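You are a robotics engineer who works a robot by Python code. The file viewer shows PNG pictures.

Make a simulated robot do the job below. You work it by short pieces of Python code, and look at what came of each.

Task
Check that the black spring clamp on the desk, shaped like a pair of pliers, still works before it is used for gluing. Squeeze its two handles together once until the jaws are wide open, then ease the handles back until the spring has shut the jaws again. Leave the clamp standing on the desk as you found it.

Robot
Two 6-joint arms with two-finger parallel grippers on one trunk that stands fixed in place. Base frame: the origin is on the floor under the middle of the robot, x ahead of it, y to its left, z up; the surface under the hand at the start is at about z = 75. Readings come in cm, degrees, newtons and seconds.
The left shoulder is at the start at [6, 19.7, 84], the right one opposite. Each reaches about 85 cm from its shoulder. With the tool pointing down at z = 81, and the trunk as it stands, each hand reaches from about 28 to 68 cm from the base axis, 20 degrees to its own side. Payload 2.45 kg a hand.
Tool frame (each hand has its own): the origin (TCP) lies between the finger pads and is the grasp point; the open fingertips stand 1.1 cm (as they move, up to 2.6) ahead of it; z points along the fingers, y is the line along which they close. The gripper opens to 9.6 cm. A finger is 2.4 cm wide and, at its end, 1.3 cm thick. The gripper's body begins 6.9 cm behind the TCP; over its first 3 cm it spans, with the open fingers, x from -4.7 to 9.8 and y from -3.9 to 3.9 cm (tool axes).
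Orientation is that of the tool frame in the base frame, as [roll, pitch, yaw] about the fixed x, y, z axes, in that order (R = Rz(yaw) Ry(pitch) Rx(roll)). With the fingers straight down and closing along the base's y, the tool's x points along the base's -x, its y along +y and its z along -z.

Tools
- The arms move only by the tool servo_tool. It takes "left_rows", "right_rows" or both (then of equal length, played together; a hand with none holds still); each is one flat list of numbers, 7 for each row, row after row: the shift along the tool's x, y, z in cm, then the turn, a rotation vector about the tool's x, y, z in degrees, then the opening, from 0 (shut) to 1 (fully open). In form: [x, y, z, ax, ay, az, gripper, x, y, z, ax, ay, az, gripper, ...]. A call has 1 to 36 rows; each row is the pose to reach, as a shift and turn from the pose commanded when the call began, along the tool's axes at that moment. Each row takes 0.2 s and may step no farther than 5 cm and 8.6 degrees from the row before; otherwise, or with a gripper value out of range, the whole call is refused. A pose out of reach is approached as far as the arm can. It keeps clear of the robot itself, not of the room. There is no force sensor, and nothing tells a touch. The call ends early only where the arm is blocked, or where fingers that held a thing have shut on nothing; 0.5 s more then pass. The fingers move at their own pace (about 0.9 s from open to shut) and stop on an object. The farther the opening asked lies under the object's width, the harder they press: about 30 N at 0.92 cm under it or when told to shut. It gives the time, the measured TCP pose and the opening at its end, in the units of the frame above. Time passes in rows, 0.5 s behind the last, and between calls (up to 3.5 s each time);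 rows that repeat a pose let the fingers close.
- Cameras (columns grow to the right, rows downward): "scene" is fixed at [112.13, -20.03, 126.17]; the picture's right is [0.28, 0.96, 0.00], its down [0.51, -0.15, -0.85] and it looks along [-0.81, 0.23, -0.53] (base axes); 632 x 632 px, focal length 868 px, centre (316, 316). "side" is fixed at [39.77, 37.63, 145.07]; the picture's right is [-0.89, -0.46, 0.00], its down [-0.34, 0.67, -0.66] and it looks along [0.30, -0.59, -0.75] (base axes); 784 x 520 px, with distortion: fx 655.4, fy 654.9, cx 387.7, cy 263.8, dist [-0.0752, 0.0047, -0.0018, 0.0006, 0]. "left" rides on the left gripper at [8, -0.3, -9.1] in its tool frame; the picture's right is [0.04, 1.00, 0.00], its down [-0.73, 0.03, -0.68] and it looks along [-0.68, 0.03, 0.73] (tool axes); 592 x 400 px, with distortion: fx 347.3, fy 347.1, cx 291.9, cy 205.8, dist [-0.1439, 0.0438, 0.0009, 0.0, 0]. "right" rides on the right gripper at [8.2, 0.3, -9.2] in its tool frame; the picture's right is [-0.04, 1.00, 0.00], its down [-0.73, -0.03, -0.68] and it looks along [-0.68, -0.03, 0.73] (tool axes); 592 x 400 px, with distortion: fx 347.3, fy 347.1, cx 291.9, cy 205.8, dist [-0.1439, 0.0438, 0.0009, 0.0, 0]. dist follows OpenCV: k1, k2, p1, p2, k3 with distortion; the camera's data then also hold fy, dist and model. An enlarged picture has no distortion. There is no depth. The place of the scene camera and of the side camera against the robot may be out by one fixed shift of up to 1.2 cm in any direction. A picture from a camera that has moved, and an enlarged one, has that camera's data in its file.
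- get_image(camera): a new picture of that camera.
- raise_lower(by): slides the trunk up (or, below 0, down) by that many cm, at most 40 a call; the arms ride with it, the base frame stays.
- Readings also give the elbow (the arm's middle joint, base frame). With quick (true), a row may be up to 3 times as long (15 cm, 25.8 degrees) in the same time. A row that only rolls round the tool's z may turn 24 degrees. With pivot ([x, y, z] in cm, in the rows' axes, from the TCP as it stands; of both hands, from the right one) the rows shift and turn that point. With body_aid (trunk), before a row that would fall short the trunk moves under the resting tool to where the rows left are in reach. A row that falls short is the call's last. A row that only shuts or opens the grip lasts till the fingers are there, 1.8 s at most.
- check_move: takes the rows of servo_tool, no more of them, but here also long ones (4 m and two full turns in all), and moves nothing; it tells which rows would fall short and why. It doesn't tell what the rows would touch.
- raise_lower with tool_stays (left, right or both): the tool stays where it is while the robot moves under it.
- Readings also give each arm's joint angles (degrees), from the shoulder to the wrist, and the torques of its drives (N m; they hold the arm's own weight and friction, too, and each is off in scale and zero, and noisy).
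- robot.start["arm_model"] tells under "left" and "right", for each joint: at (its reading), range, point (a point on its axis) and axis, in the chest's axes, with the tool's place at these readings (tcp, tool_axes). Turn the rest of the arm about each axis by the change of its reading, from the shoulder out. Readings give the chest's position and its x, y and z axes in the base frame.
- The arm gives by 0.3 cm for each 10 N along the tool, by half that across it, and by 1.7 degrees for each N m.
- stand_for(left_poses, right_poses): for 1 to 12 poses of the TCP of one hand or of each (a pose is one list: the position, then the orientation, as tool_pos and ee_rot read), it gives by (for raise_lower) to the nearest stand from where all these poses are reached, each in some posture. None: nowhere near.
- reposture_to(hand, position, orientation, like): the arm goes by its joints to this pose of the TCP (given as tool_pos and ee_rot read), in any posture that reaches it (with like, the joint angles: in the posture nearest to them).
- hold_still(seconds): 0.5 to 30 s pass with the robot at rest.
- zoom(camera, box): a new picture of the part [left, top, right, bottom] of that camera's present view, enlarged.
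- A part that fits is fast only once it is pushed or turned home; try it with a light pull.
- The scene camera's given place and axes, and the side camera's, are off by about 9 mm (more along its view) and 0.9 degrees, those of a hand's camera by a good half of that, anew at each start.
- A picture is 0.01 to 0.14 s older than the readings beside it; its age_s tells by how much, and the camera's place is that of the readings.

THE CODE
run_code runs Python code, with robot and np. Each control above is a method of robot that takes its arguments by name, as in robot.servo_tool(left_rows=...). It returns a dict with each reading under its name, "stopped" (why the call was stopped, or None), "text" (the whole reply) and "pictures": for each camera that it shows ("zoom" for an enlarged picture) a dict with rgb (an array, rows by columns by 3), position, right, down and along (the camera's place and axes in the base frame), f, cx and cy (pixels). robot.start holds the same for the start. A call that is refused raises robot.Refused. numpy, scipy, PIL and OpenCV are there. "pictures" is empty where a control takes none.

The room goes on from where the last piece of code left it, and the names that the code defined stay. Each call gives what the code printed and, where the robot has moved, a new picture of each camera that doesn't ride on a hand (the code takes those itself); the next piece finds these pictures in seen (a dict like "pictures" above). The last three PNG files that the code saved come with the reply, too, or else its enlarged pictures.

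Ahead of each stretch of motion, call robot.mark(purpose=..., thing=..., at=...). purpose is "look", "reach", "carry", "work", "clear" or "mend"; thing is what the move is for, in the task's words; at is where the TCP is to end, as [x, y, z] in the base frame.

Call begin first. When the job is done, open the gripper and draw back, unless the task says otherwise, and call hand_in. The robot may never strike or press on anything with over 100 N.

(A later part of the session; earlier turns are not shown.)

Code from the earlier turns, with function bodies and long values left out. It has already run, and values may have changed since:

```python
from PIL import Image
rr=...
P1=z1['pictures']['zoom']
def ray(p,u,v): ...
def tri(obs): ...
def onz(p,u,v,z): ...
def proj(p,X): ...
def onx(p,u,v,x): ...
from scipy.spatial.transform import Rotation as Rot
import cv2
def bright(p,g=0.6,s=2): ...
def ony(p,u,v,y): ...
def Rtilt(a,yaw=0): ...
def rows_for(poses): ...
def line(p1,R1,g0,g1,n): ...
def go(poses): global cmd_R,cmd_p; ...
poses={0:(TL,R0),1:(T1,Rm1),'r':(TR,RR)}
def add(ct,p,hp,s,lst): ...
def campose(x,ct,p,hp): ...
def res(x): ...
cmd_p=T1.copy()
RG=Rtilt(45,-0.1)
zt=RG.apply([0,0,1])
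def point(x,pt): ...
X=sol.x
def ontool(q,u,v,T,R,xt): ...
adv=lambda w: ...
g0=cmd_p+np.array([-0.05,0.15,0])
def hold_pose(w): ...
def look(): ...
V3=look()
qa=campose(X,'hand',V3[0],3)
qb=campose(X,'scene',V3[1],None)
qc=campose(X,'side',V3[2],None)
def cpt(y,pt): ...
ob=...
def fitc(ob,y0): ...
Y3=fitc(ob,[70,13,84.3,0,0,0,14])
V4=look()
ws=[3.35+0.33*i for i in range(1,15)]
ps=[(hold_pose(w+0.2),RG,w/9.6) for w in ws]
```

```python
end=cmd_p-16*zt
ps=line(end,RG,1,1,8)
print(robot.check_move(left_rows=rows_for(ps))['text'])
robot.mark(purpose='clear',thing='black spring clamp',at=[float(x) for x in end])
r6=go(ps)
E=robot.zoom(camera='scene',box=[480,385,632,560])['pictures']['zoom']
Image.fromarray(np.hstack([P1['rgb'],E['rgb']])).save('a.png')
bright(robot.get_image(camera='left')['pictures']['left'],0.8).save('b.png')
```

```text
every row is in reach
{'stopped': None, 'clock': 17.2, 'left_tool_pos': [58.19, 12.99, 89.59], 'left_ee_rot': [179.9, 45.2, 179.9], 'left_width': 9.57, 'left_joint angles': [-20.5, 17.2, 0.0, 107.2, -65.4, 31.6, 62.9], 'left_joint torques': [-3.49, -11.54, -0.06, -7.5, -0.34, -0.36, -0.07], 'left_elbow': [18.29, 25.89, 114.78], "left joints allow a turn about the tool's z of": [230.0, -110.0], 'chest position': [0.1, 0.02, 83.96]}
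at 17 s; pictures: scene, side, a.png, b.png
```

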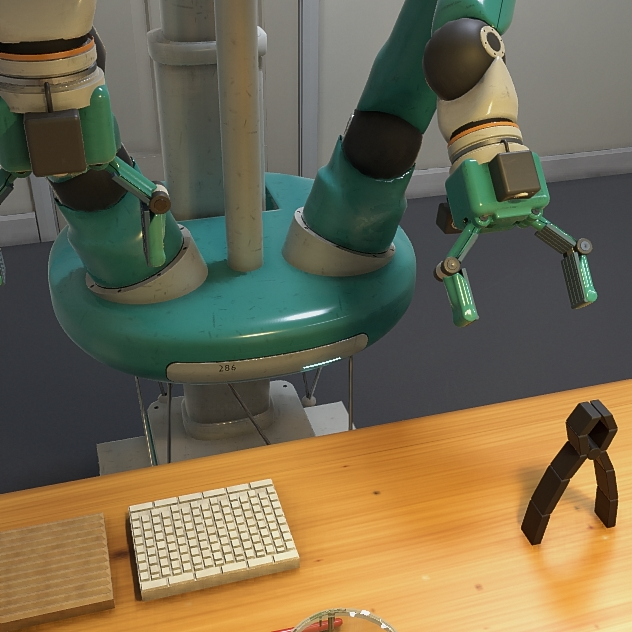

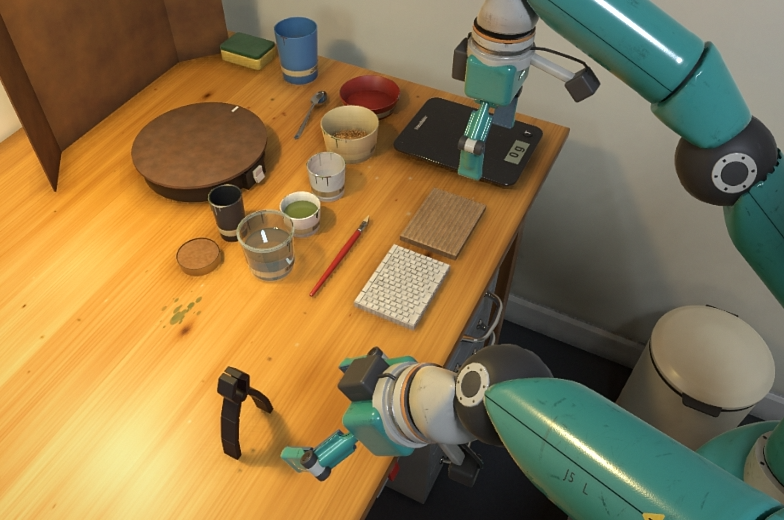

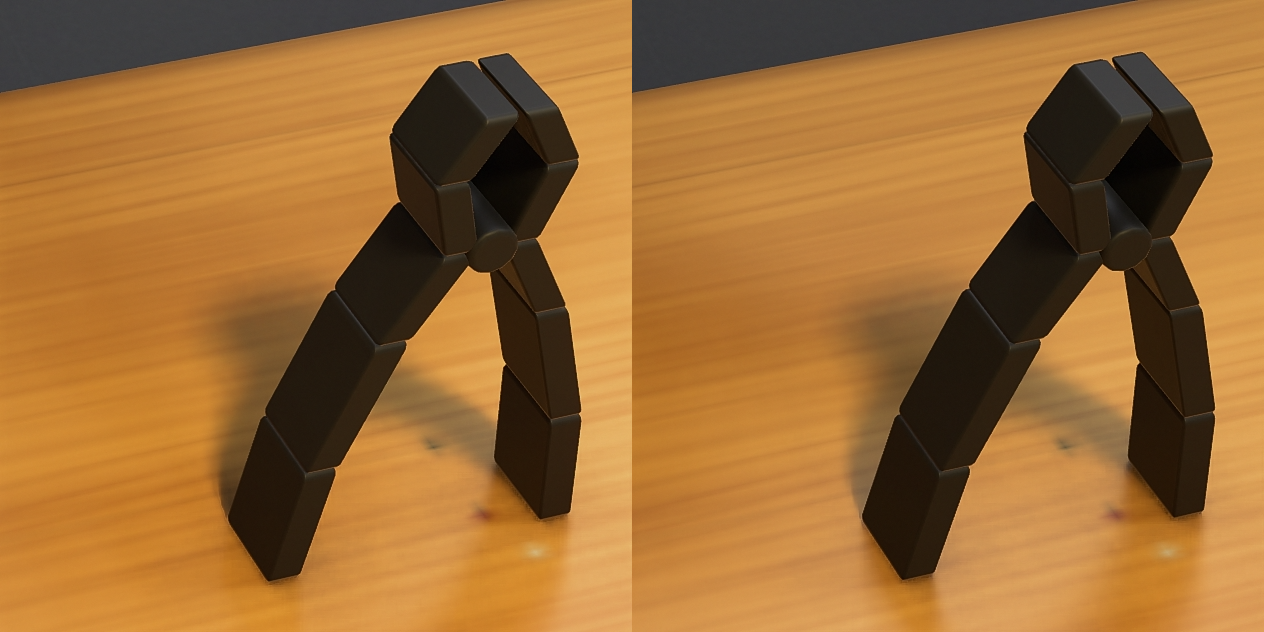

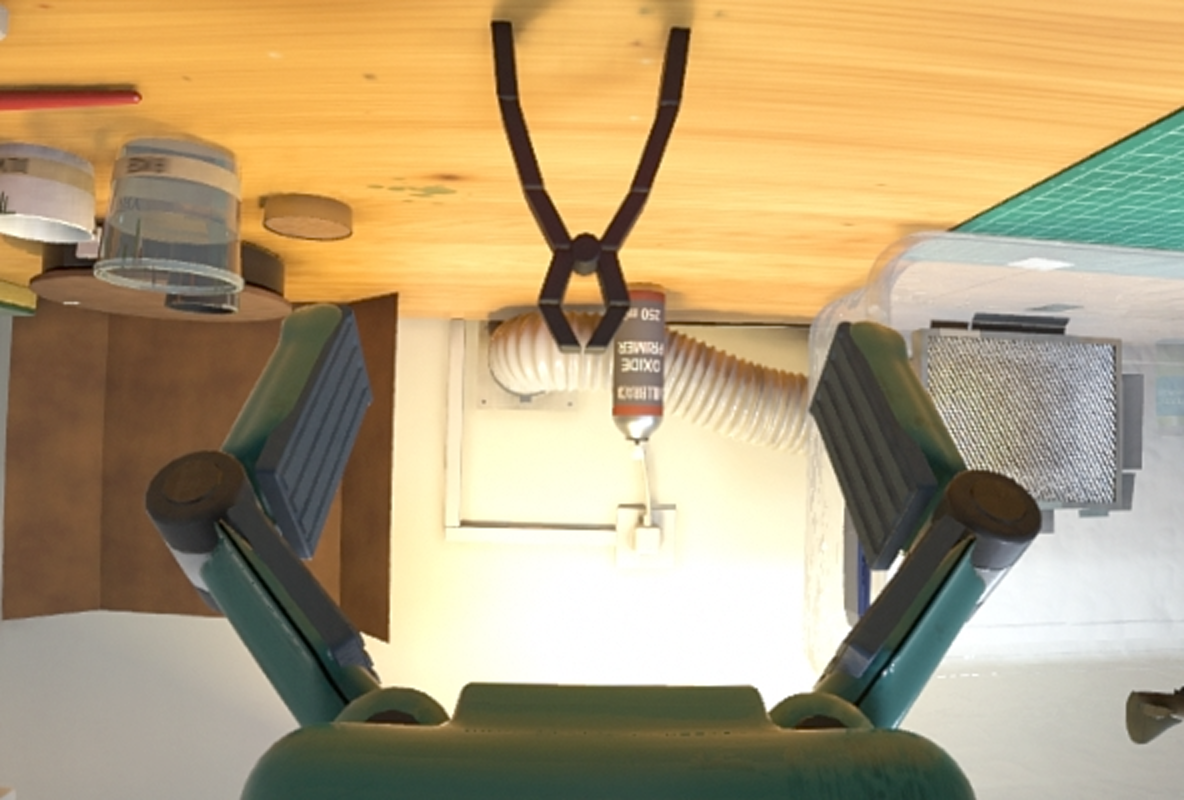

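Request:
hand_in()

```text
Handed in.
```

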